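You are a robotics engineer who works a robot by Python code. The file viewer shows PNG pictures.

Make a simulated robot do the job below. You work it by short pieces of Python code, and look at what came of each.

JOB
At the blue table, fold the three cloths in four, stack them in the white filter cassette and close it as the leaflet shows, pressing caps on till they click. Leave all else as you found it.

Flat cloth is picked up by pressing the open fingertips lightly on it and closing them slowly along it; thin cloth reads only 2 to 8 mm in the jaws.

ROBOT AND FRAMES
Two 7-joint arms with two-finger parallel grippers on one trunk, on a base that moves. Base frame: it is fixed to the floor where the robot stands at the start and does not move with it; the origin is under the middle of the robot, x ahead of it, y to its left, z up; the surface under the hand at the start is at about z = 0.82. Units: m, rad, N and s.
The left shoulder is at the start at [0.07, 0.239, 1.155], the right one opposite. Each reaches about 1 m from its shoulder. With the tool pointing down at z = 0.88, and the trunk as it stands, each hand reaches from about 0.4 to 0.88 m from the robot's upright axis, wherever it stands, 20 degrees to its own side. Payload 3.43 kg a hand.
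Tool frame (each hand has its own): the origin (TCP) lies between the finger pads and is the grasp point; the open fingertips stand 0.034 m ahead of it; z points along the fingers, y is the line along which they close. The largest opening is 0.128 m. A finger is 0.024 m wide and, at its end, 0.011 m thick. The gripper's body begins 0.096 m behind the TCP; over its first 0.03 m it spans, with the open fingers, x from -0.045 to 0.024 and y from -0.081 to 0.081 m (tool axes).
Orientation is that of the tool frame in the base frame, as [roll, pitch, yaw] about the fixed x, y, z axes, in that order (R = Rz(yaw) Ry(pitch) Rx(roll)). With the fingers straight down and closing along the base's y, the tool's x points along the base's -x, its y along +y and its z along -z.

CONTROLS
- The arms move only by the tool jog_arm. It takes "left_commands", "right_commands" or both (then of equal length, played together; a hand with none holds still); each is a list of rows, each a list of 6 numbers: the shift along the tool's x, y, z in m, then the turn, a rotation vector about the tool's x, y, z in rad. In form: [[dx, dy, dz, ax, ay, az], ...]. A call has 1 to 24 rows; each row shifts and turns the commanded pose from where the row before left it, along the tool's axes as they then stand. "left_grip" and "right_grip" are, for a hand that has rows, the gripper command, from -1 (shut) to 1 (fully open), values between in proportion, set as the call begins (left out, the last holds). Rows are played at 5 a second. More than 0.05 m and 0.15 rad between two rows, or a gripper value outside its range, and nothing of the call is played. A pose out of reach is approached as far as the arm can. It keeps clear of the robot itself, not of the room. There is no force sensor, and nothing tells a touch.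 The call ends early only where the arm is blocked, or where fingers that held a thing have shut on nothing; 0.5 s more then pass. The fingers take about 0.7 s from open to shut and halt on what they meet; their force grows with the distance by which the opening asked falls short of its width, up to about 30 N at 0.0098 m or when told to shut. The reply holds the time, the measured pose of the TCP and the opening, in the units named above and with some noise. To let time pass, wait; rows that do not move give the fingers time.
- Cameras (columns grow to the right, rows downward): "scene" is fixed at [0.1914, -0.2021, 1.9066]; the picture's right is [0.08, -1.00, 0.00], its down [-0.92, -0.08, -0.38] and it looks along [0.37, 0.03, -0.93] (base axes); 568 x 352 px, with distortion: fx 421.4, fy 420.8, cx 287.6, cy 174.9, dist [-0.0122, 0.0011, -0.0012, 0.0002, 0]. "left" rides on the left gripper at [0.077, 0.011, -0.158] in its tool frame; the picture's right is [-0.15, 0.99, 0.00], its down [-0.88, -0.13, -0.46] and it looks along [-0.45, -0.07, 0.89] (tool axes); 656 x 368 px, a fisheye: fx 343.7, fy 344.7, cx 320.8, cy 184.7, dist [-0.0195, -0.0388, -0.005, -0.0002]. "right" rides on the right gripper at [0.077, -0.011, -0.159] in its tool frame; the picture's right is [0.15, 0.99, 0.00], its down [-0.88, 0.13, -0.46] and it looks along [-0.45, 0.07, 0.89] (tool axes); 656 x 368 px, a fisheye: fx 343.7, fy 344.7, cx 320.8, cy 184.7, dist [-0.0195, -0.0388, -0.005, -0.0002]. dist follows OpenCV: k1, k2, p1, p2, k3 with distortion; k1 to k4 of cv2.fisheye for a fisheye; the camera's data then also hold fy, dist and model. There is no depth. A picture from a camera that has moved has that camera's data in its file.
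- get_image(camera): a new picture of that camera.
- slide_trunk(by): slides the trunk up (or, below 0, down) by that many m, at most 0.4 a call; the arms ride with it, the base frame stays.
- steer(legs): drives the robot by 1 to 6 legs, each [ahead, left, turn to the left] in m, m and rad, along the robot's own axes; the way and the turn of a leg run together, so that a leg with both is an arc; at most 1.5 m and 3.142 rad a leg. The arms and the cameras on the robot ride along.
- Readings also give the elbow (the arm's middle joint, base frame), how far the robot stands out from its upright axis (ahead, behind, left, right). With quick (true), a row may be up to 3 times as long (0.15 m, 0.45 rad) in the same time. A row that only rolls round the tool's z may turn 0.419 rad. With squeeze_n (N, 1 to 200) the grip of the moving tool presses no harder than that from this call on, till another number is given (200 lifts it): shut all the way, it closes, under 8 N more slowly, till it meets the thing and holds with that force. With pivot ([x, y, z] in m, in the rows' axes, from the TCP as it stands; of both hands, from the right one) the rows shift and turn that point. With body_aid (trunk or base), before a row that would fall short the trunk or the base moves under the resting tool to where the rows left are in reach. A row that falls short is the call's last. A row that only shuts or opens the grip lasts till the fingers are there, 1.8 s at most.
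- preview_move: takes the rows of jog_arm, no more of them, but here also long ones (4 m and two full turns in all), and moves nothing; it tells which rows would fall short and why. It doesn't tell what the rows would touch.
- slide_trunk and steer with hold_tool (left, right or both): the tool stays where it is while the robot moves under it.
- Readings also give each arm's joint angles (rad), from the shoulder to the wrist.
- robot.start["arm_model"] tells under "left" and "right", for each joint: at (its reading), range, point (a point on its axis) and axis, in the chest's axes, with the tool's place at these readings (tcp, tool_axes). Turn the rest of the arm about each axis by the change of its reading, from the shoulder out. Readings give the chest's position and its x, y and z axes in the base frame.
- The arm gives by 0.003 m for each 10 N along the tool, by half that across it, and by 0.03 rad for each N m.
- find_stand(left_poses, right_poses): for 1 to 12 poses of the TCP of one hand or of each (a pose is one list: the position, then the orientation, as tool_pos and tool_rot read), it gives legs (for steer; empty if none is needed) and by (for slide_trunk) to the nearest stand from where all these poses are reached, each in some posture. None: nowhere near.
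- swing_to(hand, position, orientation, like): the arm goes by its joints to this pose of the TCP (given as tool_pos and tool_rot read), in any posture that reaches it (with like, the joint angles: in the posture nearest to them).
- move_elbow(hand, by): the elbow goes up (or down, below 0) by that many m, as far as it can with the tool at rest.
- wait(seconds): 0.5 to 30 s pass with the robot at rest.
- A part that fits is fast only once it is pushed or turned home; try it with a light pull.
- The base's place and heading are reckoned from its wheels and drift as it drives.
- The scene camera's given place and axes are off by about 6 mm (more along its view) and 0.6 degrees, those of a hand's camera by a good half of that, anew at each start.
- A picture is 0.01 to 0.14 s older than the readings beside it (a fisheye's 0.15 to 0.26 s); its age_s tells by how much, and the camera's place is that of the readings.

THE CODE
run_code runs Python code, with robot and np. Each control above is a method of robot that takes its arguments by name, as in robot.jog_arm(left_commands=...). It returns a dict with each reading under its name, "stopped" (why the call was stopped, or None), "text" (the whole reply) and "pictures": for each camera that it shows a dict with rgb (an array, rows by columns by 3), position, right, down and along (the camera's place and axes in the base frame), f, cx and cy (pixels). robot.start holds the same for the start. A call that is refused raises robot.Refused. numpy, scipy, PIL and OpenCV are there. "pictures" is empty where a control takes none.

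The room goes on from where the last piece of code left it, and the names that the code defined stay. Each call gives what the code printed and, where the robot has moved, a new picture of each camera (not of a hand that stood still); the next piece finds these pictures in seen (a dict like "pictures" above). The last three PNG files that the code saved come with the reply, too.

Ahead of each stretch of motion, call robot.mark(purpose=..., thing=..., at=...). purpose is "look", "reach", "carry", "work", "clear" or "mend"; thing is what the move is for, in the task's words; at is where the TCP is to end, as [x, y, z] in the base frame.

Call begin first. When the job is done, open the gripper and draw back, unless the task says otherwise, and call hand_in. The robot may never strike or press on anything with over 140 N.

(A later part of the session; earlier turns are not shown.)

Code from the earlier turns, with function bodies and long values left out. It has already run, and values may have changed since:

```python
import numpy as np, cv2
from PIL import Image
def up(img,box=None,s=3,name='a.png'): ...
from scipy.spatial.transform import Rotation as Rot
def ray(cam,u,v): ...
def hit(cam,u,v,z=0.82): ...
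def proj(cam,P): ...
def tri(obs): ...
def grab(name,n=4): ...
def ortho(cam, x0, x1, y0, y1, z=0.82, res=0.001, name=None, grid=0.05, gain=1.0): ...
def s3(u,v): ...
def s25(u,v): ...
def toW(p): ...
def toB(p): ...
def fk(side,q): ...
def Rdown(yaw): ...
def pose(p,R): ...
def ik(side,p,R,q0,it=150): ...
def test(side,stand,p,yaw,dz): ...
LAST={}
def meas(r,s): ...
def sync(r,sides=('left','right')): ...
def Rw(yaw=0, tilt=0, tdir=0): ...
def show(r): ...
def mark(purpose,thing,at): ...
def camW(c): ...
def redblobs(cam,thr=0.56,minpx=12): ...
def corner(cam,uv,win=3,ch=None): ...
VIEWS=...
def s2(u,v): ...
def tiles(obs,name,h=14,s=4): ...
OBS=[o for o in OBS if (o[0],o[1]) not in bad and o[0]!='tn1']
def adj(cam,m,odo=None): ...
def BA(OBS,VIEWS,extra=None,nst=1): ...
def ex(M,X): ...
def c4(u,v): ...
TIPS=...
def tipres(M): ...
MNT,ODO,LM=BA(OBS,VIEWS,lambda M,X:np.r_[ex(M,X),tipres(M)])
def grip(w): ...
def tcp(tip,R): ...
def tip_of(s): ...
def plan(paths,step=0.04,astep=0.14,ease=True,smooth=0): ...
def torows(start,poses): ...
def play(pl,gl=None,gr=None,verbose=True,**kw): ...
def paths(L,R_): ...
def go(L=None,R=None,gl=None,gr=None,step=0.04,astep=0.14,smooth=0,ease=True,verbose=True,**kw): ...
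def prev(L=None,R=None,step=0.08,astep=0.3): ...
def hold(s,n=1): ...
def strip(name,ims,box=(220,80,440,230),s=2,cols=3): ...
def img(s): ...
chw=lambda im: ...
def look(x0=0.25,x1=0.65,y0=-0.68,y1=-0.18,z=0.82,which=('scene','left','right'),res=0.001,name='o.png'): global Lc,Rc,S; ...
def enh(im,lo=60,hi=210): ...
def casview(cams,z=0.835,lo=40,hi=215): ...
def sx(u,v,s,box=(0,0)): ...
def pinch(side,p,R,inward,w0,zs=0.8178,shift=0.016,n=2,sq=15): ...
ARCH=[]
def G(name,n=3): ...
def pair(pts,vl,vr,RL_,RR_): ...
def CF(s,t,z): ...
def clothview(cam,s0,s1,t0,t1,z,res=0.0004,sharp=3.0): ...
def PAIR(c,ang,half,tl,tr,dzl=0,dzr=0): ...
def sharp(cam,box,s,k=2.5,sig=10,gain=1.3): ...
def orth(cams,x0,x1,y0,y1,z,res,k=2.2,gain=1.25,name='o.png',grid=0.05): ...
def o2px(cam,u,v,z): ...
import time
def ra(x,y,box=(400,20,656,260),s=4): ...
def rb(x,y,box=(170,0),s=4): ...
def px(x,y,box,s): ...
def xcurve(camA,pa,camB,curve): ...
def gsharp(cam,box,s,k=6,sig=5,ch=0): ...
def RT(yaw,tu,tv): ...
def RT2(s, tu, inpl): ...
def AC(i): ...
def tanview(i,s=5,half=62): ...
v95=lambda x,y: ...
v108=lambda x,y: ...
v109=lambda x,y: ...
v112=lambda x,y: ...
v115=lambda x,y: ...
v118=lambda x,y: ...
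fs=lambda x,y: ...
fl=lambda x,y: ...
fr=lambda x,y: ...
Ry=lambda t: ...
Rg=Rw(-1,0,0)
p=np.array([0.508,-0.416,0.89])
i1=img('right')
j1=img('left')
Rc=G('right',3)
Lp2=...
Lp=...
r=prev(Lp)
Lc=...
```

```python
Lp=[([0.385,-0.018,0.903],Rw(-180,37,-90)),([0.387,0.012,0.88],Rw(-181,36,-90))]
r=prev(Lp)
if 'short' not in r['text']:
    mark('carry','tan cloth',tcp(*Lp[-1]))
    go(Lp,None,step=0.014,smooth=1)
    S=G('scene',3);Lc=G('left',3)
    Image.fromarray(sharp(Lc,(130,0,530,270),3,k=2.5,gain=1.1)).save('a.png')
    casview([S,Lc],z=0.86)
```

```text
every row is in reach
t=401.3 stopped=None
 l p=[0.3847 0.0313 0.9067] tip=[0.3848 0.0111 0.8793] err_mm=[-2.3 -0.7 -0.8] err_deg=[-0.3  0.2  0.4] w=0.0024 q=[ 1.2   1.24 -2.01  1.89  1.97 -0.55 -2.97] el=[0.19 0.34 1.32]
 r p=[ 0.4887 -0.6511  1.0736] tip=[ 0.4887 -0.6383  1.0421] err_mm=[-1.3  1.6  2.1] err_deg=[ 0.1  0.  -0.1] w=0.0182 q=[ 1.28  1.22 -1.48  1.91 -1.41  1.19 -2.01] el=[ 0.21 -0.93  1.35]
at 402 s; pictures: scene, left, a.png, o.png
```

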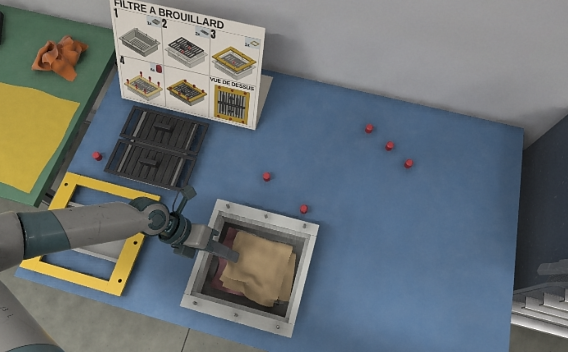

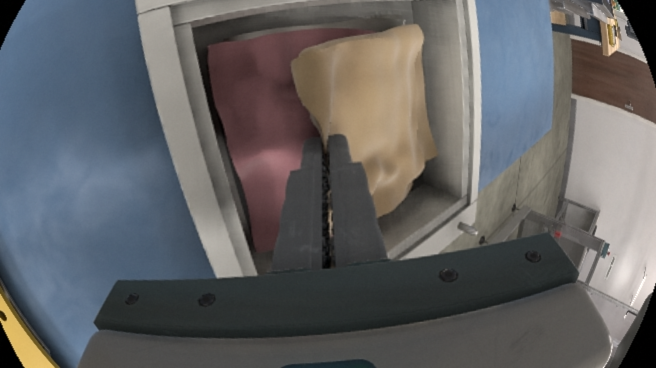

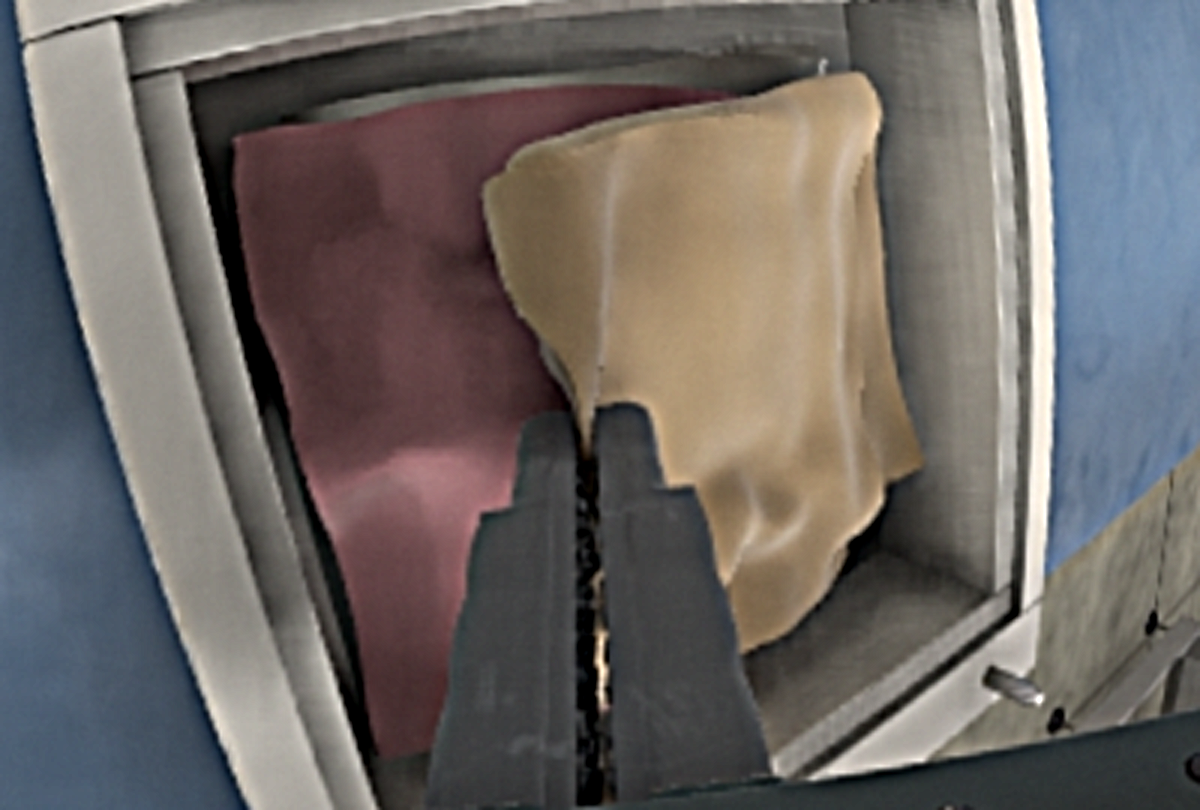

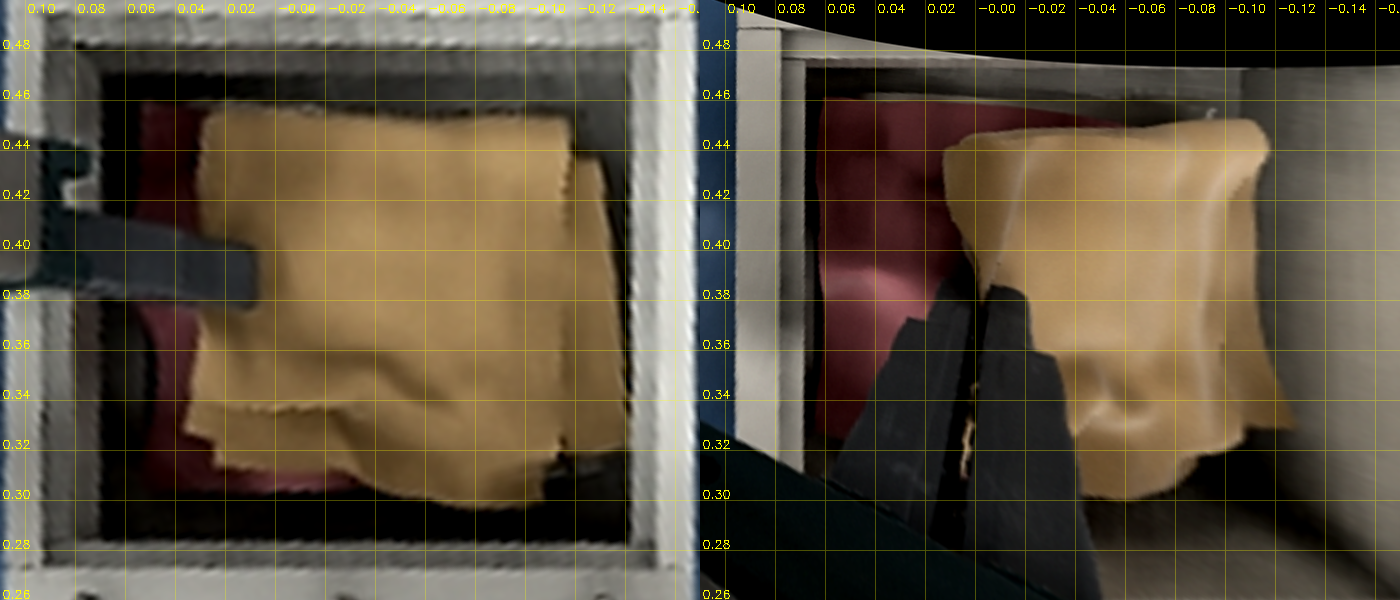

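```python
Rl=Rw(-178,34,-90); t=np.array([0.387,0.024,0.874]); ax=-Rl[:,2]
Lp=[(t+ax*0.02+[0,0.003,-0.002],Rl),(t+ax*0.045,Rl),([0.41,0.075,0.98],Rw(-150,22,-90))]
r=prev([(t,Rl)]+Lp)
if 'short' not in r['text']:
    mark('carry','tan cloth',tcp(t,Rl))
    go([(t,Rl)],None,step=0.01,verbose=False)
    mark('clear','tan cloth',tcp(*Lp[-1]))
    play({'left':hold('left',1)},0.018,None,verbose=False)
    go(Lp,None,step=[0.01,0.02,0.035],smooth=1)
    S=G('scene',4);Lc=G('left',4)
    Image.fromarray(sharp(Lc,(200,0,600,270),3,k=2.5,gain=1.1)).save('a.png')
    casview([S,Lc],z=0.865)
```

```text
every row is in reach
t=405.4 stopped=None
 l p=[0.4067 0.0876 1.0111] tip=[0.4068 0.0749 0.9796] err_mm=[-3.3 -0.1 -0.4] err_deg=[-0.  -0.2  0.3] w=0.0185 q=[ 1.52  1.37 -2.01  2.05  1.67 -0.91 -2.06] el=[0.16 0.36 1.38]
 r p=[ 0.4885 -0.6511  1.0737] tip=[ 0.4885 -0.6383  1.0422] err_mm=[-1.5  1.7  2.2] err_deg=[ 0.1  0.  -0.1] w=0.0182 q=[ 1.28  1.22 -1.48  1.91 -1.41  1.19 -2.01] el=[ 0.21 -0.93  1.35]
at 405 s; pictures: scene, left, a.png, o.png
```

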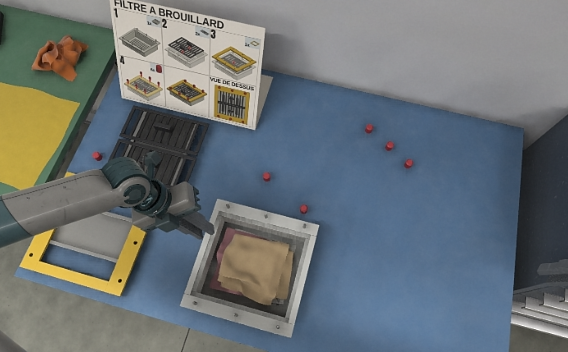

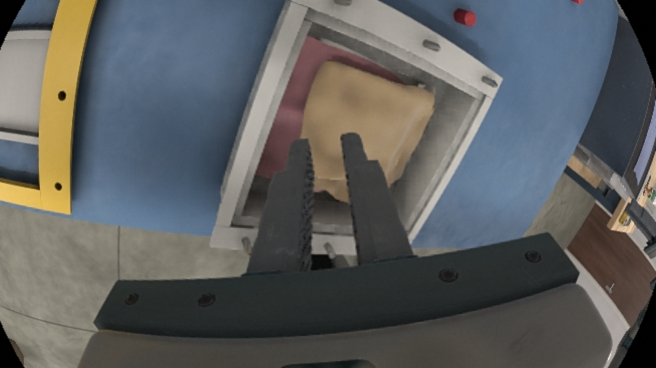

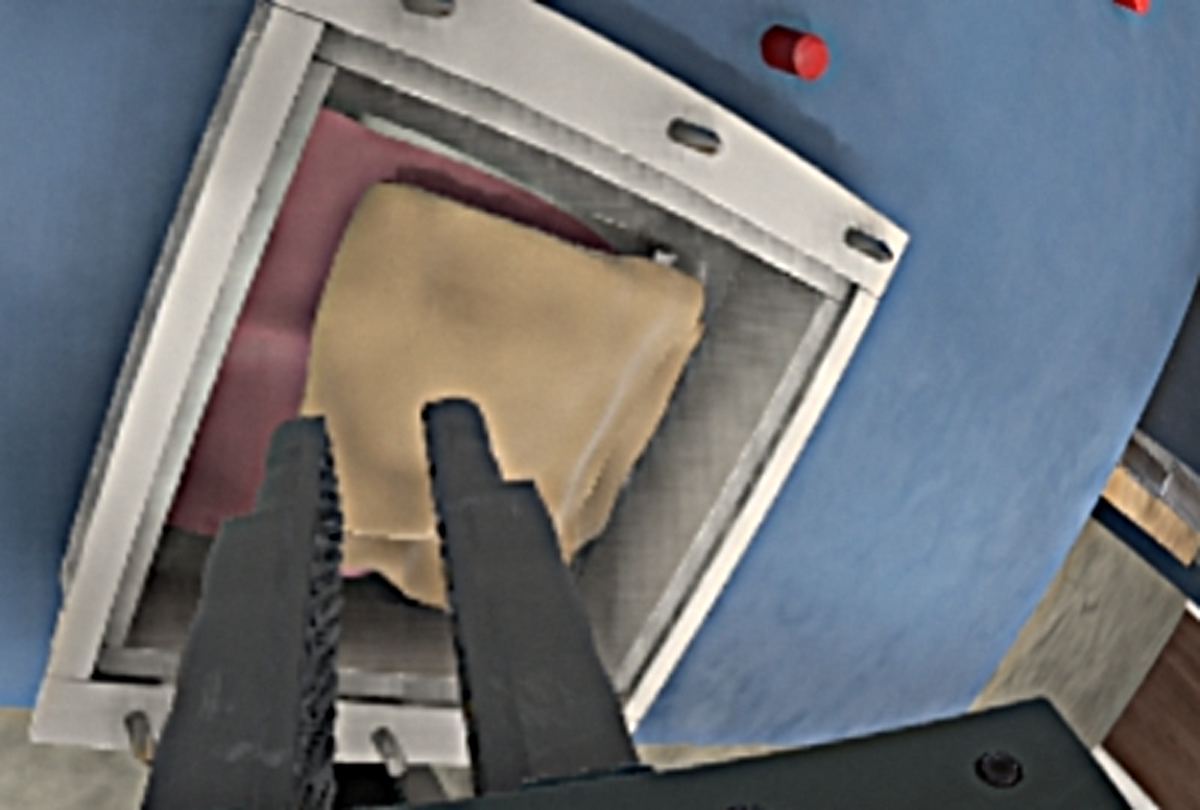

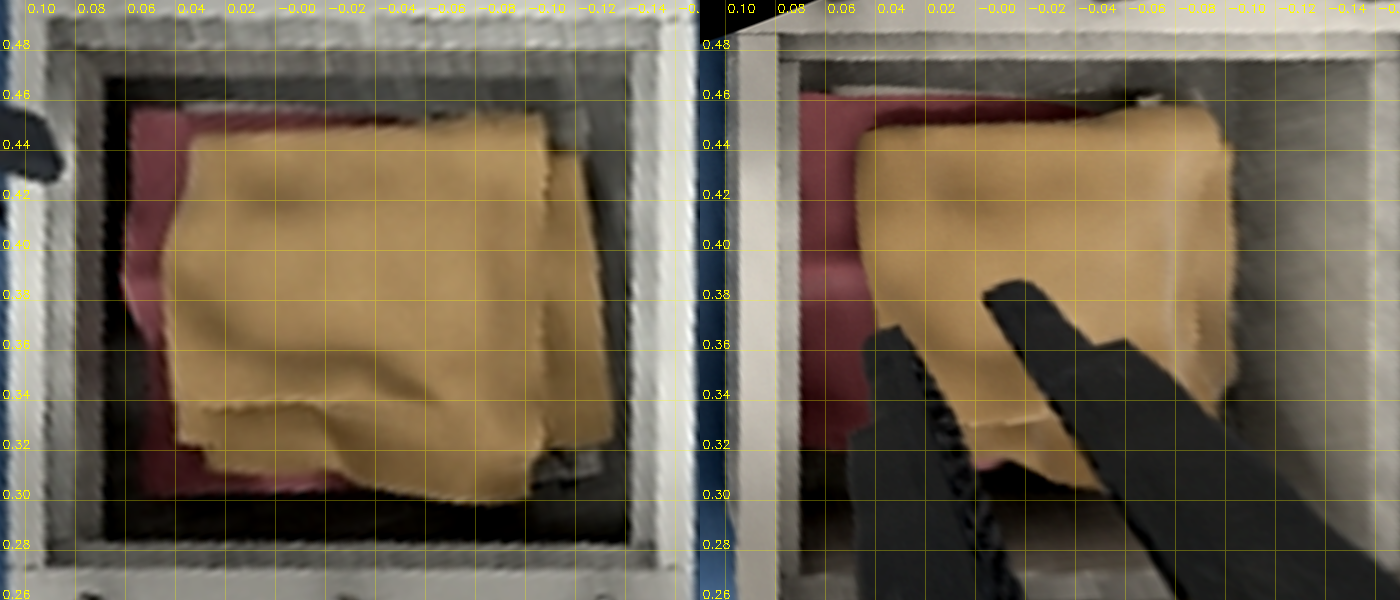

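```python
print(TIPS)
seenpos=[];UV=[]
for i,(name,raw,ck) in enumerate(ARCH):
    if name=='scene': continue
    key=np.r_[raw['position'],raw['along']*0.1]
    if any(np.linalg.norm(key-k)<0.004 for k in seenpos): continue
    seenpos.append(key); c=adj(raw,MNT[name[0].upper()])
    vis=[k for k,P in LM.items() if k[0] in 'cfg' and (lambda q:(5<q[0]<651)&(5<q[1]<363))(proj(c,P))]
    UV.append(i); print(i,name[0],round(ck),np.round(c['position'],2),' '.join(vis))
```

```text
{'L': [(array([221.8, 150.9]), 1, -1), (array([230.875, 184.125]), -1, -1), (array([428.875, 123.375]), 1, 1), (array([429.375, 158.125]), -1, 1)], 'R': [(array([216.5, 123.8]), 1, -1), (array([215.9, 158.9]), -1, -1), (array([426.125, 154.125]), 1, 1), (array([417.125, 187.125]), -1, 1)]}
1 l 84 [ 0.61 -0.06  1.09] c1 c2 c3 c5 cFR
2 r 84 [ 0.53 -0.31  1.11] c1 c2 c3
3 r 87 [ 0.58 -0.13  1.05] c1 c2 c3 cFR
4 l 87 [0.6  0.04 1.03] c1 c2 c3 c4
5 r 96 [ 0.53 -0.41  1.39] c1 c2 c3 c4 c5 c6
6 l 96 [ 0.52 -0.13  1.39] c1 c2 c3 c4 c5 c6 cFL cFR fFR gNL gNR
8 r 102 [ 0.49 -0.57  1.36] c1 c2 c3 c4
9 l 102 [ 0.5  -0.23  1.35] c1 c2 c3
11 l 107 [ 0.31 -0.24  1.14] c1 c2 c3 c4 c5 cFR gNR
12 r 107 [ 0.3  -0.55  1.15] c1 c2 c3 c4 c5 cFR
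14 l 110 [ 0.51 -0.23  1.04] c5 cFR
15 r 110 [ 0.55 -0.48  1.04] 
17 l 113 [ 0.33 -0.33  1.06] c4 c5 cFL cFR
18 r 113 [ 0.38 -0.54  1.05] c4 c5 c6 cFL cFR fFR gNR
21 l 118 [ 0.34 -0.3   1.02] c4 c5 cFR
22 r 118 [ 0.46 -0.48  1.04] c4 c5 cFR
23 l 126 [ 0.35 -0.24  1.13] c2 c3 c4 c5 cFR
24 r 126 [ 0.38 -0.56  1.12] c1 c2 c3 c4 c5 c6 cFL cFR cNL cNR fFL fFR fNR gNL gNR
26 l 132 [0.31 0.21 1.09] c1 c2 c3 c4 c5 cFL cFR fFR gNR
27 r 132 [ 0.31 -0.06  1.04] c3 c4 c5 c6 cFL cFR fFL fFR fNR gNL gNR
29 r 138 [ 0.31 -0.09  1.07] c3 c4 c5 c6 cFL cFR cNL fFR fNR gNL gNR
31 r 143 [ 0.37 -0.05  1.11] c1 c2 c3 c4 c5 cFR cNR
32 l 146 [0.31 0.24 1.1 ] c1 c2 c3 c4 c5 cFL cFR fFR gNR
33 r 146 [ 0.37 -0.01  1.02] c1 c2 c4 c5 cFR cNR
34 l 147 [0.31 0.26 1.1 ] c1 c2 c3 c4 c5 cFL cFR fFR gNR
35 r 147 [ 0.37 -0.02  1.02] c1 c2 c4 c5 cFR cNR
36 l 154 [ 0.31 -0.16  1.02] c4 c5 c6 cFL fFL fFR gNL gNR
38 l 157 [ 0.33 -0.06  1.13] c4 c5 c6 cFL cFR fFL fFR gNL gNR
40 r 157 [ 0.37 -0.49  1.19] c1 c2 c3 c4 c5 c6 cFL cFR cNL fFR fNR gNL gNR
43 l 159 [ 0.33 -0.09  1.12] c4 c5 cFL cFR cNL fFR fNR gNR
44 l 168 [ 0.28 -0.01  1.07] c1 c4 c5 cFL cFR cNR gNR
46 l 171 [ 0.33 -0.    1.26] c1 c2 c3 c4 c5 c6 cFL cFR cNR fFL fFR gNL gNR
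48 l 179 [ 0.44 -0.35  1.41] c1 c2 c3 c4 c5 c6 cFL cFR fFL fFR gNL gNR
49 r 179 [ 0.37 -0.69  1.16] c1 c2 c3 c4 c5 c6 cFL cFR cNL cNR fFL fFR fNR gNL gNR
52 l 188 [ 0.24 -0.4   1.04] c4 c5 cFR cNR
53 r 188 [ 0.37 -0.71  1.16] c1 c2 c3 c4 c5 c6 cFL cFR cNL cNR fFL fFR fNR gNL gNR
55 l 191 [ 0.41 -0.26  1.15] c1 c2 c3 c4 c5 cFR
57 l 201 [ 0.41 -0.27  1.46] c1 c2 c3 c4 c5 cFL cFR fFR gNR
58 r 201 [ 0.31 -0.7   1.15] c1 c2 c3 c4 c5 c6 cFL cFR fFL fFR gNL gNR
71 r 210 [ 0.41 -0.63  1.2 ] c1 c2 c3 c4 c5 c6 cFL cFR cNL cNR fFL fFR fNR gNL gNR
75 l 218 [ 0.41 -0.2   1.43] c1 c2 c3 c4 c5 cFL cFR
76 r 218 [ 0.42 -0.59  1.29] c1 c2 c3 c4 c5 c6 cFL cFR cNL cNR fFL fFR fNR gNL gNR
81 l 223 [ 0.4  -0.14  1.39] c1 c2 c3 c4 c5 cFR
82 r 223 [ 0.42 -0.64  1.34] c1 c2 c3 c4 c5 c6 cFL cFR cNL cNR fFL fFR fNR gNL gNR
85 l 228 [ 0.25 -0.18  1.09] c4 c5 cFL cFR
86 r 228 [ 0.34 -0.59  1.1 ] c1 c2 c3
91 l 236 [ 0.31 -0.18  1.07] c4 c5 cFR
92 r 236 [ 0.35 -0.48  1.11] c1 c2 c3
97 l 244 [ 0.31 -0.21  1.13] c3 c4 c5 cFR
98 r 244 [ 0.31 -0.48  1.13] c1 c2 c3 c4 c5 cFR
100 l 247 [ 0.42 -0.25  1.4 ] c1 c2 c3 c4 c5 c6 cFL cFR cNL fFR fNR gNL gNR
101 r 247 [ 0.43 -0.51  1.41] c1 c2 c3 c4 c5
108 l 250 [ 0.49 -0.27  1.38] c1 c2 c3 c4 c5 cFL cFR cNL cNR fFR fNR gNR
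109 r 250 [ 0.49 -0.52  1.38] c1 c2 c3
111 l 255 [ 0.33 -0.29  1.16] c1 c2 c3 c5 cFR cNR
112 r 255 [ 0.33 -0.51  1.15] c1 c2 c3
114 l 258 [ 0.6  -0.26  1.04] cFR cNL cNR fNR
115 r 258 [ 0.6  -0.54  1.04] 
117 l 260 [ 0.64 -0.21  1.01] c3 cFR cNR
118 r 260 [ 0.64 -0.58  1.02] 
120 l 267 [ 0.41 -0.07  1.22] c1 c2 c3 c4 c5 cFL cFR fFR gNR
121 r 267 [ 0.42 -0.46  1.15] c1 c2 c3 c4 c5 cFL cFR fFR fNR gNR
124 r 271 [ 0.41 -0.42  1.01] c4 c5 cFR
127 r 275 [ 0.41 -0.41  1.08] c3 c4 c5 cFR
130 r 278 [ 0.38 -0.39  1.19] c1 c2 c3 c4 c5 cFL cFR cNL fFR gNR
132 l 282 [0.39 0.34 1.22] c1 c2 c3 c4 c5 c6 cFL cFR fFR gNL gNR
133 r 282 [ 0.3  -0.03  1.19] c1 c2 c3 c4 c5 c6 cFL cFR fFL fFR gNL gNR
136 r 286 [ 0.3  -0.2   1.01] c4 c5 c6 cFL cNL fFL fFR fNR gNL gNR
138 r 289 [ 0.31 -0.24  1.12] c4 c5 c6 cFL cFR cNL fFL fFR fNR gNL gNR
141 r 293 [ 0.61 -0.52  1.06] c1 c2 c3 c4 c5 c6 cFL cFR fFL fFR gNL gNR
143 r 303 [ 0.59 -0.51  1.05] c1 c2 c3 c4 c5
145 l 307 [ 0.48 -0.21  1.15] c1 c2 c3
146 r 307 [ 0.44 -0.46  1.11] c1 c2 c3
148 l 309 [ 0.55 -0.32  1.12] c1 c2 c3
149 r 309 [ 0.32 -0.39  1.09] c1 c2 c3
151 l 321 [ 0.47 -0.23  1.41] c1 c2 c3 c4 c5 cFR cNL cNR fNR
152 r 321 [ 0.49 -0.46  1.41] c2 c3
155 l 325 [ 0.48 -0.19  1.39] c1 c2 c3 c5 cFR cNL cNR
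156 r 325 [ 0.38 -0.53  1.35] c1 c2 c3 c4 c5 cFL cFR fFR gNR
161 l 331 [ 0.55 -0.18  1.34] c1 c2 c3 c4 c5 cFR cNR
162 r 331 [ 0.48 -0.52  1.25] c1 c2 c3 c4 cFL gNR
164 l 335 [ 0.58 -0.19  1.31] c1 c2 c3 c4 c5 cFR
165 r 335 [ 0.52 -0.59  1.22] c1 c2 c3 c4 c5 c6 cFL cFR fFR gNL gNR
167 l 338 [ 0.58 -0.19  1.31] c1 c2 c3 c4 c5 cFR
168 r 338 [ 0.53 -0.58  1.22] c1 c2 c3 c4 c5 c6 cFL cFR cNR gNR
170 l 343 [ 0.35 -0.18  1.15] c2 c3 cNR
171 r 343 [ 0.3  -0.53  1.1 ] c1 c2 c3 c4 c5 cFR
173 l 348 [ 0.23 -0.19  1.09] c1 c2 c3 c4 c5 cFR
174 r 348 [ 0.49 -0.27  1.1 ] c1 c2 c3
179 l 359 [ 0.53 -0.12  1.32] c3
180 r 359 [ 0.52 -0.57  1.39] c1 c2 c3 c5 cFR
182 l 363 [ 0.6  -0.11  1.26] c3
183 r 363 [ 0.59 -0.59  1.33] c1 c2 c3
185 l 369 [ 0.39 -0.11  1.08] c1 c2 c3
186 r 369 [ 0.37 -0.58  1.15] c1 c2 c3
188 l 372 [ 0.6  -0.11  0.98] c2 c3 cNR
189 r 372 [ 0.61 -0.58  1.06] c3
191 l 377 [ 0.45 -0.31  1.14] c1 c2 c3 c4 c5 cFR
192 r 377 [ 0.42 -0.68  1.23] c1 c2 c3 c4 c5 c6 cFL cFR gNL gNR
197 l 382 [ 0.43 -0.41  1.01] c5
200 l 387 [ 0.41 -0.39  1.2 ] c1 c2 c3 c4 c5 cFL cFR gNR
203 l 394 [ 0.46 -0.05  1.21] cFL cNL cNR fNR gNR
205 l 399 [0.46 0.06 1.08] cFL cNR
207 l 401 [0.46 0.12 1.04] cNR
209 l 405 [0.48 0.18 1.15] c5 cFR cNL cNR fNR
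at 405 s; pictures: none, as the robot has not moved
```

```python
from scipy.sparse import lil_matrix
S8=G('scene',10)
V2={'S':(ARCH[-1][1],'S',0)}
for i in UV:
    if ARCH[i][2]>=100: V2['v%d'%i]=(ARCH[i][1],ARCH[i][0][0].upper(),9)
O2=[]
def capobs(c):
    out=[];bl=redblobs(c)
    for k in ('c1','c2','c3','c4','c5','c6'):
        P=LM[k];q=proj(c,P)
        if not(8<q[0]<c['rgb'].shape[1]-8 and 8<q[1]<c['rgb'].shape[0]-8): continue
        # expected silhouette
        th=np.linspace(0,2*np.pi,24,endpoint=False)
        ring=np.concatenate([P+np.c_[0.0095*np.cos(th),0.0095*np.sin(th),np.full(24,dz)] for dz in (-0.012,0.012)])
        hull=cv2.convexHull(proj(c,ring).astype(np.float32)); A=cv2.contourArea(hull); m=cv2.moments(hull); cen=np.array([m['m10'],m['m01']])/m['m00']
        for x,y,a in bl:
            if np.hypot(x-q[0],y-q[1])<4.5 and 0.7<a/A<1.35: out.append((k,np.array([x,y])-(cen-q),a/A))
    return out
ratios=[]
for vn,(raw,t,st) in V2.items():
    c=adj(raw,MNT[t])
    for k,p,ra_ in capobs(c): O2.append((k,vn,p)); ratios.append(ra_)
    for k in ('cFL','cFR','cNL','cNR','fFL','fFR','fNR'):
        q=proj(c,LM[k])
        if not(10<q[0]<c['rgb'].shape[1]-10 and 10<q[1]<c['rgb'].shape[0]-10): continue
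        if t!='S' and (np.linalg.norm(c['position']-LM[k])>0.75 or np.hypot(q[0]-321,q[1]-185)>315): continue
        patch=c['rgb'][int(q[1])-5:int(q[1])+6,int(q[0])-5:int(q[0])+6].astype(float).reshape(-1,3)
        blue=((patch[:,2]>patch[:,0]*1.25)).mean(); bright=(patch[:,0]>110).mean()
        if blue<0.35 or bright<0.1: continue
        p=corner(c,q)
        if np.linalg.norm(p-q)<3: O2.append((k,vn,np.array(p,float)))
from collections import Counter
print(len(O2),Counter(o[0] for o in O2),np.median(ratios))
```

```text
231 Counter({'c2': 38, 'c3': 37, 'cFR': 35, 'c1': 30, 'c5': 30, 'c4': 27, 'cNR': 10, 'cFL': 9, 'c6': 5, 'fFR': 5, 'cNL': 3, 'fNR': 2}) 0.8113512635108722
at 405 s; pictures: none, as the robot has not moved
```

```python
def BA2(OBS,VIEWS,M0,X0,extra=None,odo0=None,verbose=True,sig=0.4):
    names=sorted({o[0] for o in OBS}); vn_=[v for v in VIEWS if any(o[1]==v for o in OBS)]
    nst=len(odo0); n0=18+3*nst; n1=n0+6*len(vn_)
    by={v:([names.index(o[0]) for o in OBS if o[1]==v],np.array([o[2] for o in OBS if o[1]==v],float)) for v in vn_}
    def unpack(x): return dict(S=x[0:6],R=x[6:12],L=x[12:18]),x[18:n0].reshape(-1,3),x[n0:n1].reshape(-1,6),x[n1:].reshape(-1,3)
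    def rv(x,i):
        M,odo,pv,X=unpack(x); cam,t,st=VIEWS[vn_[i]]
        c=adj(cam,M[t]+(pv[i] if t!='S' else 0),odo[st] if (t!='S' and st<nst) else None)
        return ((proj(c,X[by[vn_[i]][0]])-by[vn_[i]][1])/sig).ravel()
    def pri(x):
        M,odo,pv,X=unpack(x)
        r=[M['S']/np.array([.006,.006,.012,.01,.01,.01])]+[M[t]/np.array([.003,.003,.004,.006,.006,.006]) for t in 'RL']+[(odo/np.array([.008,.008,.015])).ravel(),(pv/np.array([.0006]*3+[.0015]*3)).ravel()]
        if extra: r.append(extra(M,dict(zip(names,X))))
        return np.concatenate(r)
    x=np.r_[M0['S'],M0['R'],M0['L'],np.ravel(odo0),np.zeros(6*len(vn_)),np.ravel([X0[k] if k in X0 else tri([(adj(VIEWS[vn][0],M0[VIEWS[vn][1]]),*p) for kk,vn,p in OBS if kk==k])[0] for k in names])]
    N=len(x)
    for it in range(7):
        H=np.zeros((N,N));g=np.zeros(N);allr=[]
        for i,v in enumerate(vn_):
            t,st=VIEWS[v][1],VIEWS[v][2]
            cols=list(range('SRL'.index(t)*6,'SRL'.index(t)*6+6))+list(range(n0+6*i,n0+6*i+6))+[n1+3*j+a for j in set(by[v][0]) for a in range(3)]+(list(range(18+3*st,21+3*st)) if st<nst else [])
            r=rv(x,i); J=np.zeros((len(r),len(cols)))
            for a,cx in enumerate(cols):
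                x2=x.copy();x2[cx]+=1e-5;J[:,a]=(rv(x2,i)-r)/1e-5
            e=np.linalg.norm(r.reshape(-1,2),axis=1); w=np.repeat(1/(1+(e/2)**2),2); allr+=list(e*sig)
            H[np.ix_(cols,cols)]+=J.T@(J*w[:,None]); g[cols]+=J.T@(r*w)
        r=pri(x); J=np.zeros((len(r),N))
        for cx in range(N):
            x2=x.copy();x2[cx]+=1e-5;J[:,cx]=(pri(x2)-r)/1e-5
        H+=J.T@J+np.eye(N)*1e-3; g+=J.T@r
        x=x-np.linalg.solve(H,g)
    M,odo,pv,X=unpack(x); sd=unpack(np.sqrt(np.diag(np.linalg.inv(H))))
    if verbose:
        print('px median %.2f 90%% %.2f'%(np.median(allr),np.percentile(allr,90)))
        for t in M: print(t,(M[t][:3]*1000).round(1),np.degrees(M[t][3:]).round(2),'sd',(sd[0][t][:3]*1000).round(1),np.degrees(sd[0][t][3:]).round(2))
        print('odo',odo.round(4))
        for k,p,e in zip(names,X,sd[3]): print(k,p.round(4),(e*1000).round(1))
    return {k:v.copy() for k,v in M.items()},odo.copy(),dict(zip(names,X.copy())),dict(zip(vn_,pv.copy()))
print({k:v[1:] for k,v in VIEWS.items()})
VA=dict(VIEWS); VA.update({('S9' if k=='S' else k):v for k,v in V2.items()})
OA=list(OBS)+[(k,'S9' if v=='S' else v,p) for k,v,p in O2]
t0=time.time()
M2,odo2,LM2,PV2=BA2(OA,VA,MNT,LM,extra=lambda M,X:np.r_[ex(M,X),tipres(M)],odo0=ODO)
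print(time.time()-t0)
```

```text
{'S': ('S', 0), 'S2': ('S', 0), 'R0': ('R', 0), 'R1': ('R', 0), 'L0': ('L', 0), 'L1': ('L', 0), 'R2': ('R', 1), 'L2': ('L', 1)}
px median 0.16 90% 0.40
S [-0.7 -1.5 -3.8] [ 0.06  0.03 -0.18] sd [2.2 3.6 1. ] [0.18 0.1  0.06]
R [-0.2  1.3  0.7] [ 0.23  0.06 -0.38] sd [0.3 0.3 0.4] [0.04 0.04 0.04]
L [-3.9  0.1 -1.5] [-0.21  0.25 -0.39] sd [0.3 0.3 0.3] [0.05 0.04 0.04]
odo [[-0.0006  0.0002  0.002 ]]
c1 [ 0.8501 -0.2425  0.8308] [0.4 0.3 0.4]
c2 [ 0.8099 -0.3093  0.8308] [0.3 0.3 0.4]
c3 [ 0.7692 -0.3707  0.8307] [0.3 0.3 0.4]
c4 [0.6286 0.0028 0.8304] [0.3 0.3 0.4]
c5 [ 0.5643 -0.1195  0.8303] [0.2 0.3 0.4]
c6 [0.5639 0.4822 0.8303] [0.6 0.7 0.6]
cFL [0.5175 0.1009 0.8833] [0.4 0.4 0.5]
cFR [ 0.5172 -0.1693  0.8838] [0.2 0.2 0.4]
cNL [0.2416 0.1005 0.8836] [0.5 0.8 1. ]
cNR [ 0.2417 -0.1688  0.8842] [0.4 0.4 0.6]
fFL [0.4948 0.5364 0.8426] [0.7 1.2 1.3]
fFR [0.4948 0.2614 0.8406] [0.5 0.5 0.7]
fNR [0.2255 0.2619 0.8407] [0.6 1.1 1.1]
gNL [0.5247 0.4431 0.8352] [0.7 1.5 2.4]
gNR [0.5244 0.2055 0.8351] [0.5 0.5 1.3]
pk1 [ 0.7099 -0.1337  0.8199] [0.5 0.5 0.9]
wFL [ 0.5577 -0.2744  0.8192] [0.5 0.4 1. ]
wFR [ 0.5552 -0.5972  0.8192] [0.6 0.7 1. ]
2.091153621673584
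at 405 s; pictures: none, as the robot has not moved
```

```python
MNT.update(M2); LM.update(LM2)
def ACP(i):
    n,raw,ck=ARCH[i]; return adj(raw,MNT[n[0].upper()]+PV2.get('v%d'%i,0))
T=[]
for i in (132,135,133,38):
    c=ACP(i); c=dict(c); c['rgb']=enh(c['rgb'],15,150)
    ortho(c,0.50,0.77,0.18,0.50,z=0.835,res=0.0005,name='o.png',grid=0.02); T.append(np.array(Image.open('o.png')))
c=dict(G('scene',10)); c['rgb']=enh(c['rgb'],15,150); ortho(c,0.50,0.77,0.18,0.50,z=0.835,res=0.0005,name='o.png',grid=0.02); T[1]=np.array(Image.open('o.png'))
Image.fromarray(np.vstack([np.hstack(T[:2]),np.hstack(T[2:])])).save('o.png')
c=ACP(132); up(enh(c['rgb'],15,150),(400,110,620,270),6,'a.png')
```

```text
at 405 s; pictures: o.png, a.png
```

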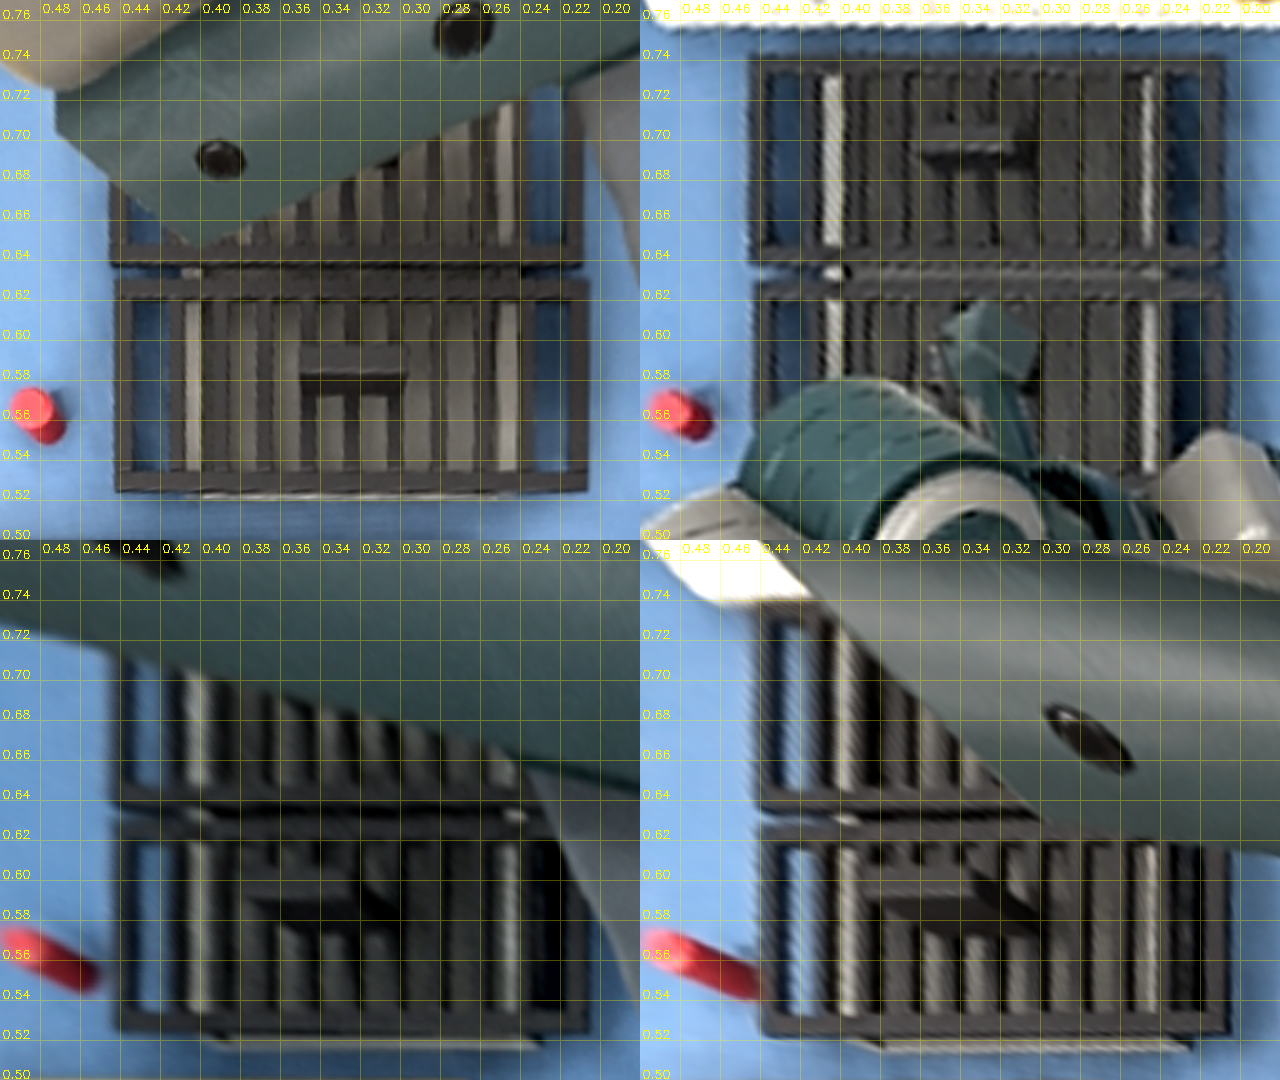

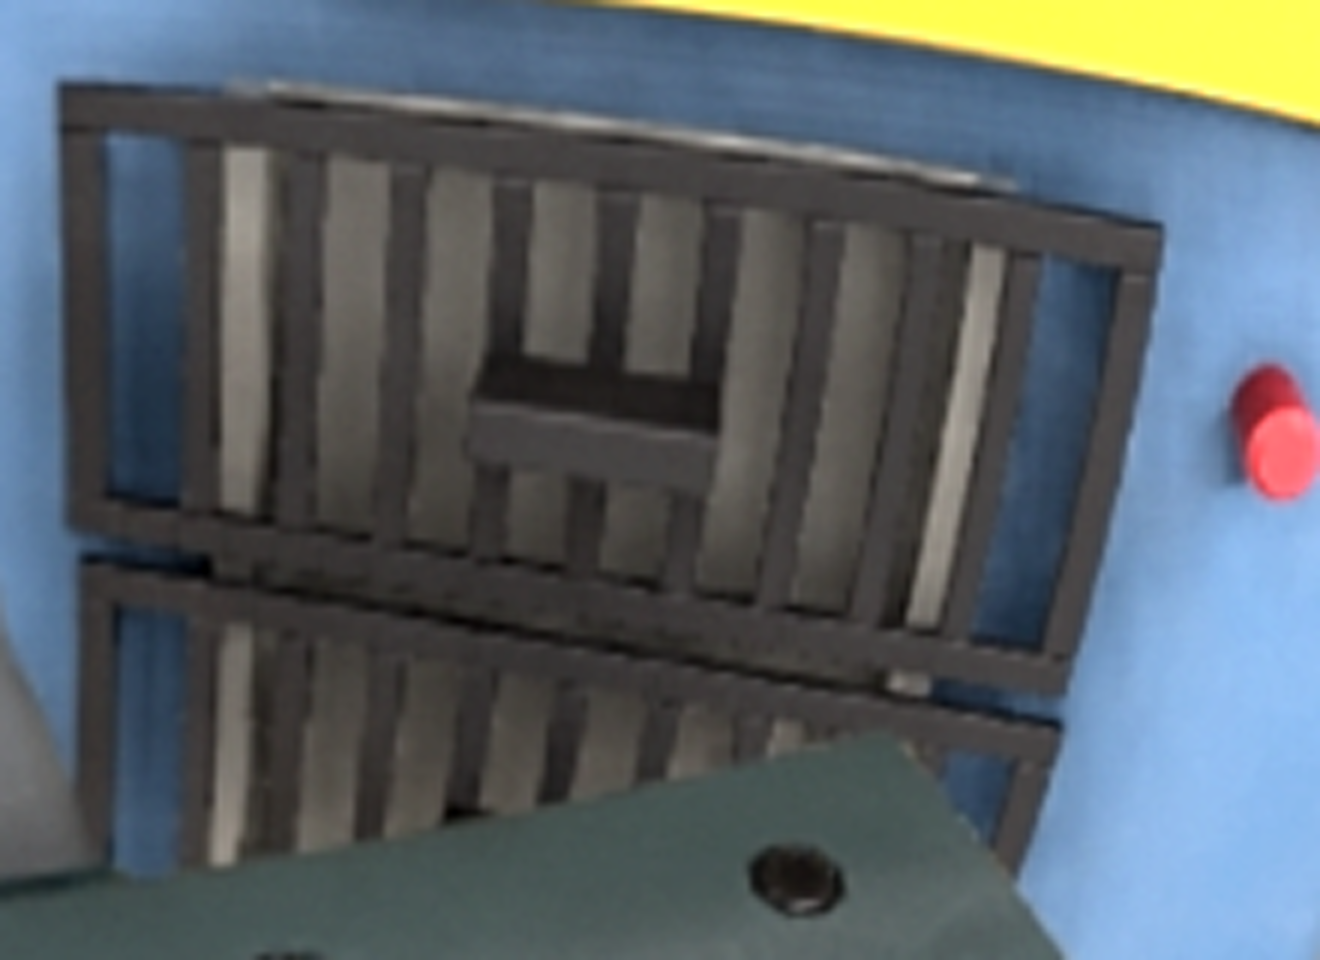

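```python
T=[]
for i in (132,133,138,209):
    c=ACP(i)
    ortho(c,0.21,0.52,0.24,0.56,z=0.841,res=0.0005,name='o.png',grid=0.02,gain=1.2); T.append(np.array(Image.open('o.png')))
Image.fromarray(np.vstack([np.hstack(T[:2]),np.hstack(T[2:])])).save('o.png')
Image.fromarray(np.hstack([sharp(ACP(136),(450,10,570,200),5,k=1.5,gain=1.5),sharp(ACP(138),(470,10,590,200),5,k=1.5,gain=1.5)])).save('a.png')
Image.fromarray(sharp(ACP(71),(150,90,290,150),10,k=1.5,gain=1.3)).save('b.png')
```

```text
at 405 s; pictures: o.png, a.png, b.png
```

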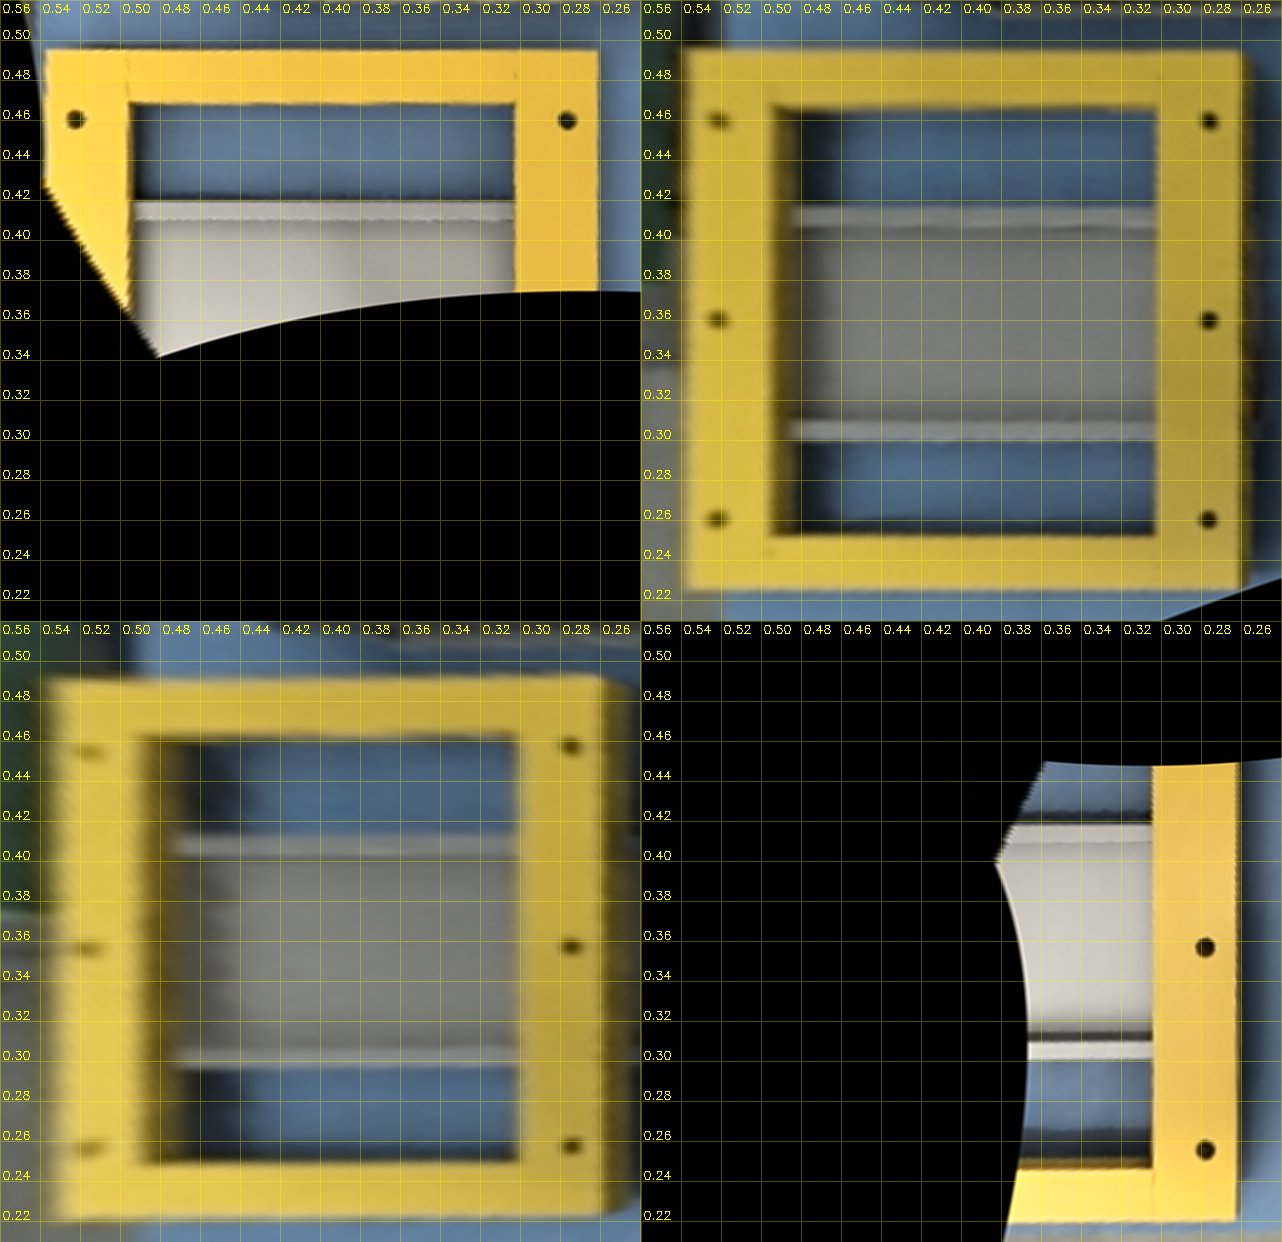

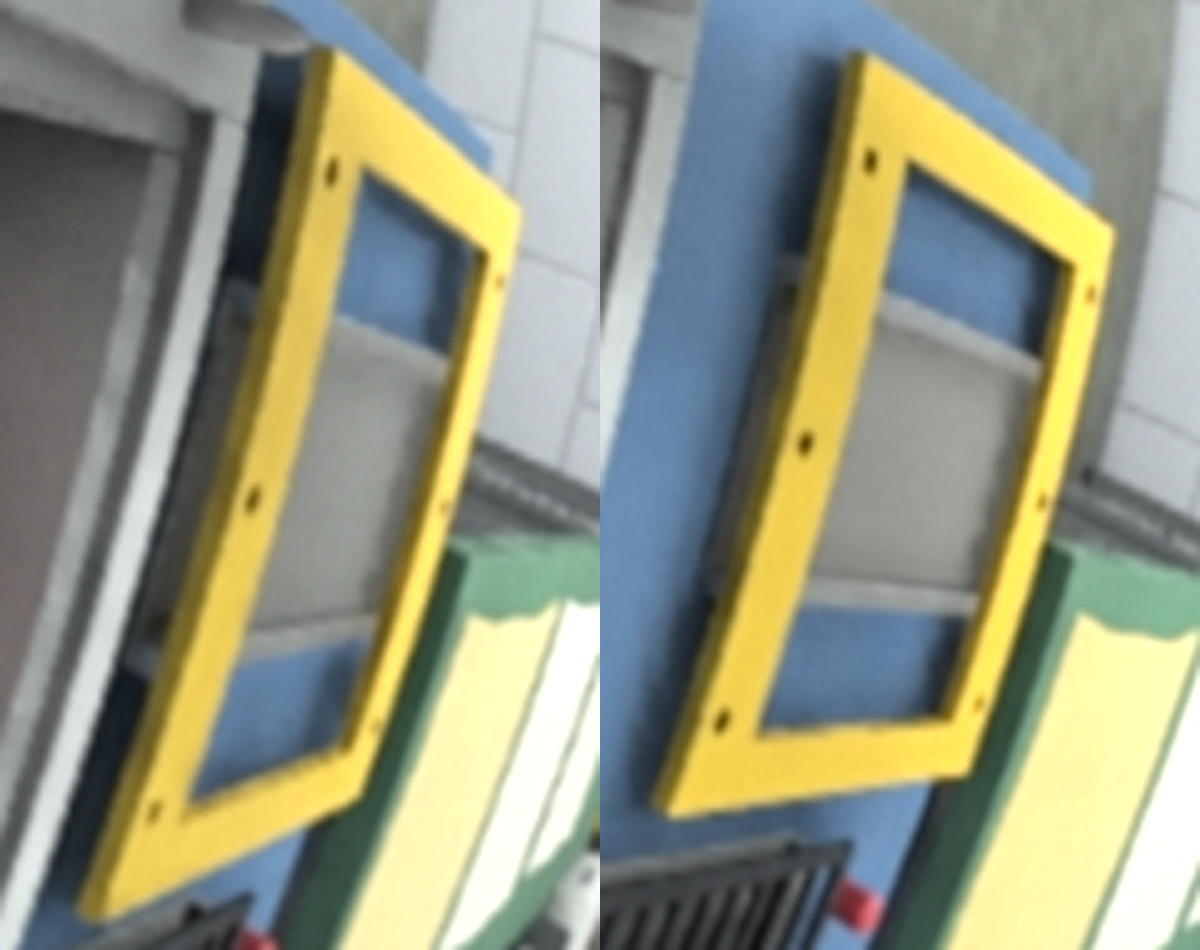

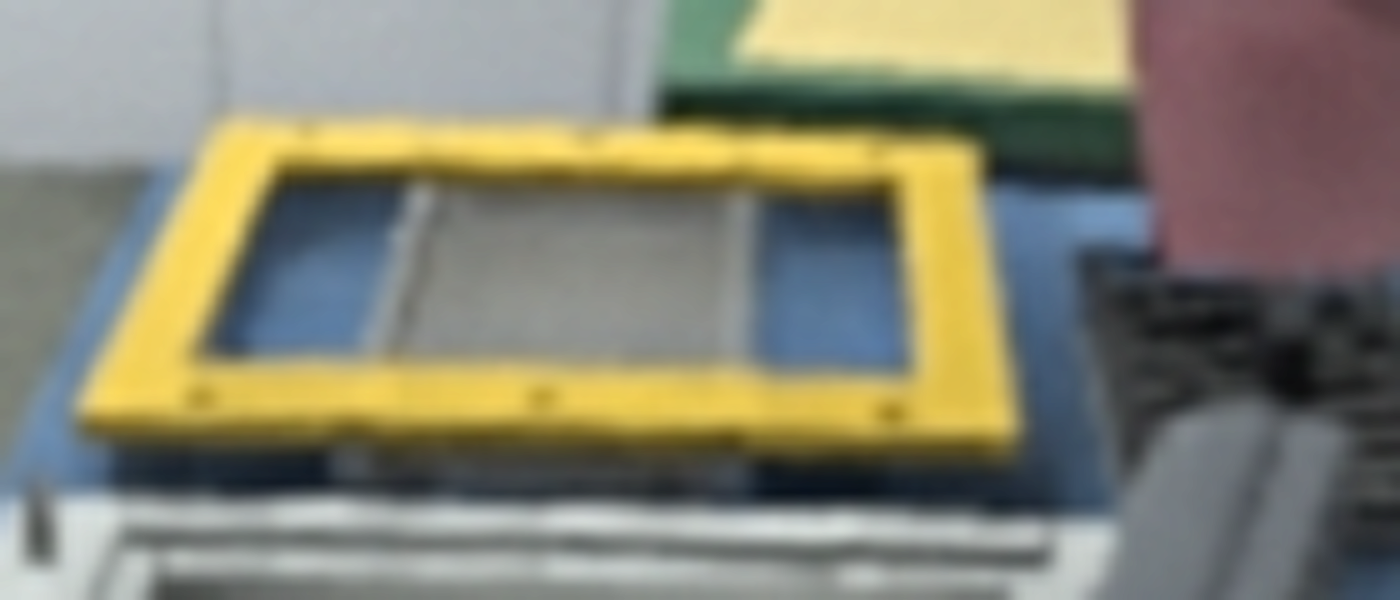

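```python
r=LAST['r']; print({k:v for k,v in r.items() if k not in('pictures','text')})
def poseB(tip,R):
    RB=np.stack([toB(R[:,i]) for i in range(3)],1); return list(map(float,toB(tcp(tip,R))))+list(map(float,Rot.from_matrix(RB).as_euler('xyz')))
stand=(-0.031,0.10,0)
for s,p,yaw,dz in [('left',[0.5775,0.3245,0.872],-90,0.24),('left',[0.689,0.328,0.872],-90,0.24),('left',[0.326,-0.034,0.92],-90,0.24),('left',[0.433,-0.034,0.92],-90,0.24),
   ('left',[0.36,0.516,0.868],-180,0.24),('right',[0.36,0.282,0.868],-180,0.24),('left',[0.262,-0.034,0.92],-90,0.24),('right',[0.497,-0.034,0.92],-90,0.24),('left',[0.262,-0.034,0.97],-90,0.24),
   ('left',[0.256,0.066,0.94],0,0.12),('left',[0.256,-0.134,0.94],0,0.12),('left',[0.564,-0.12,0.86],0,0.12),('left',[0.564,0.482,0.86],0,0.12)]:
    q,e,el=test(s,stand,p,np.radians(yaw),dz); print(s,p,yaw,np.round(q,2),np.round(e,4),np.round(el,2))
```

```text
{'stopped': None, 'clock': 405.4, 'left_tool_pos': [0.4157, 0.0157, 1.0111], 'left_tool_rot': [2.803, 0.185, 0.321], 'left_width': 0.0185, 'left_joint angles': [1.522, 1.367, -2.007, 2.051, 1.674, -0.909, -2.056], 'left_elbow': [0.216, 0.325, 1.376], 'right_tool_pos': [0.368, -0.726, 1.0737], 'right_tool_rot': [2.803, -0.19, 2.475], 'right_width': 0.0182, 'right_joint angles': [1.281, 1.223, -1.485, 1.908, -1.41, 1.19, -2.012], 'right_elbow': [0.044, -0.948, 1.348], "left joints allow a turn about the tool's z of": [0.873, -5.061], 'trunk travel left (down, up)': [-0.876, 0.064], 'robot x, y, heading': [-0.0814, -0.2851, -0.18], 'stands out': [0.58, 0.3, 0.73, 0.71], 'chest position': [-0.0774, -0.2854, 1.3951], 'chest axes': [[0.9843, -0.1763, -0.0028], [0.1763, 0.9843, -0.0001], [0.0028, -0.0004, 1.0]]}
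left [0.5775, 0.3245, 0.872] -90 [ 1.13  0.61 -1.66  1.47  1.23 -1.21 -0.63] 0.0 [0.37 0.56 1.24]
left [0.689, 0.328, 0.872] -90 [ 1.16  0.39 -1.59  0.93  1.37 -1.21 -0.99] 0.0 [0.41 0.47 1.23]
left [0.326, -0.034, 0.92] -90 [ 1.14 -0.05 -1.83  1.8   1.1  -1.46  0.37] 0.0 [0.42 0.29 1.21]
left [0.433, -0.034, 0.92] -90 [ 1.17 -0.03 -1.76  1.55  1.18 -1.4   0.07] 0.0 [0.43 0.3  1.23]
left [0.36, 0.516, 0.868] -180 [-0.04  0.26  0.29  2.02  0.29 -1.98  2.97] 0.0224 [0.05 0.46 0.98]
right [0.36, 0.282, 0.868] -180 [ 0.9  -0.12 -1.64  1.51 -2.23  1.55  1.66] 0.0 [ 0.36 -0.05  1.13]
left [0.262, -0.034, 0.92] -90 [ 1.1  -0.1  -1.89  1.92  1.05 -1.5   0.54] 0.0 [0.41 0.27 1.2 ]
right [0.497, -0.034, 0.92] -90 [ 1.13  0.57 -1.62  1.8  -2.    1.38 -0.28] 0.0 [ 0.38 -0.34  1.23]
left [0.262, -0.034, 0.97] -90 [ 1.19 -0.11 -1.83  1.99  1.14 -1.54  0.59] 0.0 [0.42 0.26 1.23]
left [0.256, 0.066, 0.94] 0 [ 1.3   0.08 -1.7   2.35  1.28 -1.65  2.27] 0.0 [0.45 0.34 1.16]
left [0.256, -0.134, 0.94] 0 [ 1.32 -0.34 -1.69  1.8   1.34 -1.59  2.15] 0.0 [0.41 0.17 1.18]
left [0.564, -0.12, 0.86] 0 [ 1.26 -0.31 -1.62  0.86  1.32 -1.42  1.2 ] 0.0 [0.41 0.18 1.15]
left [0.564, 0.482, 0.86] 0 [ 1.22  0.95 -1.53  1.63  1.35 -1.34  0.7 ] 0.0 [0.3  0.67 1.18]
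at 405 s; pictures: none, as the robot has not moved
```

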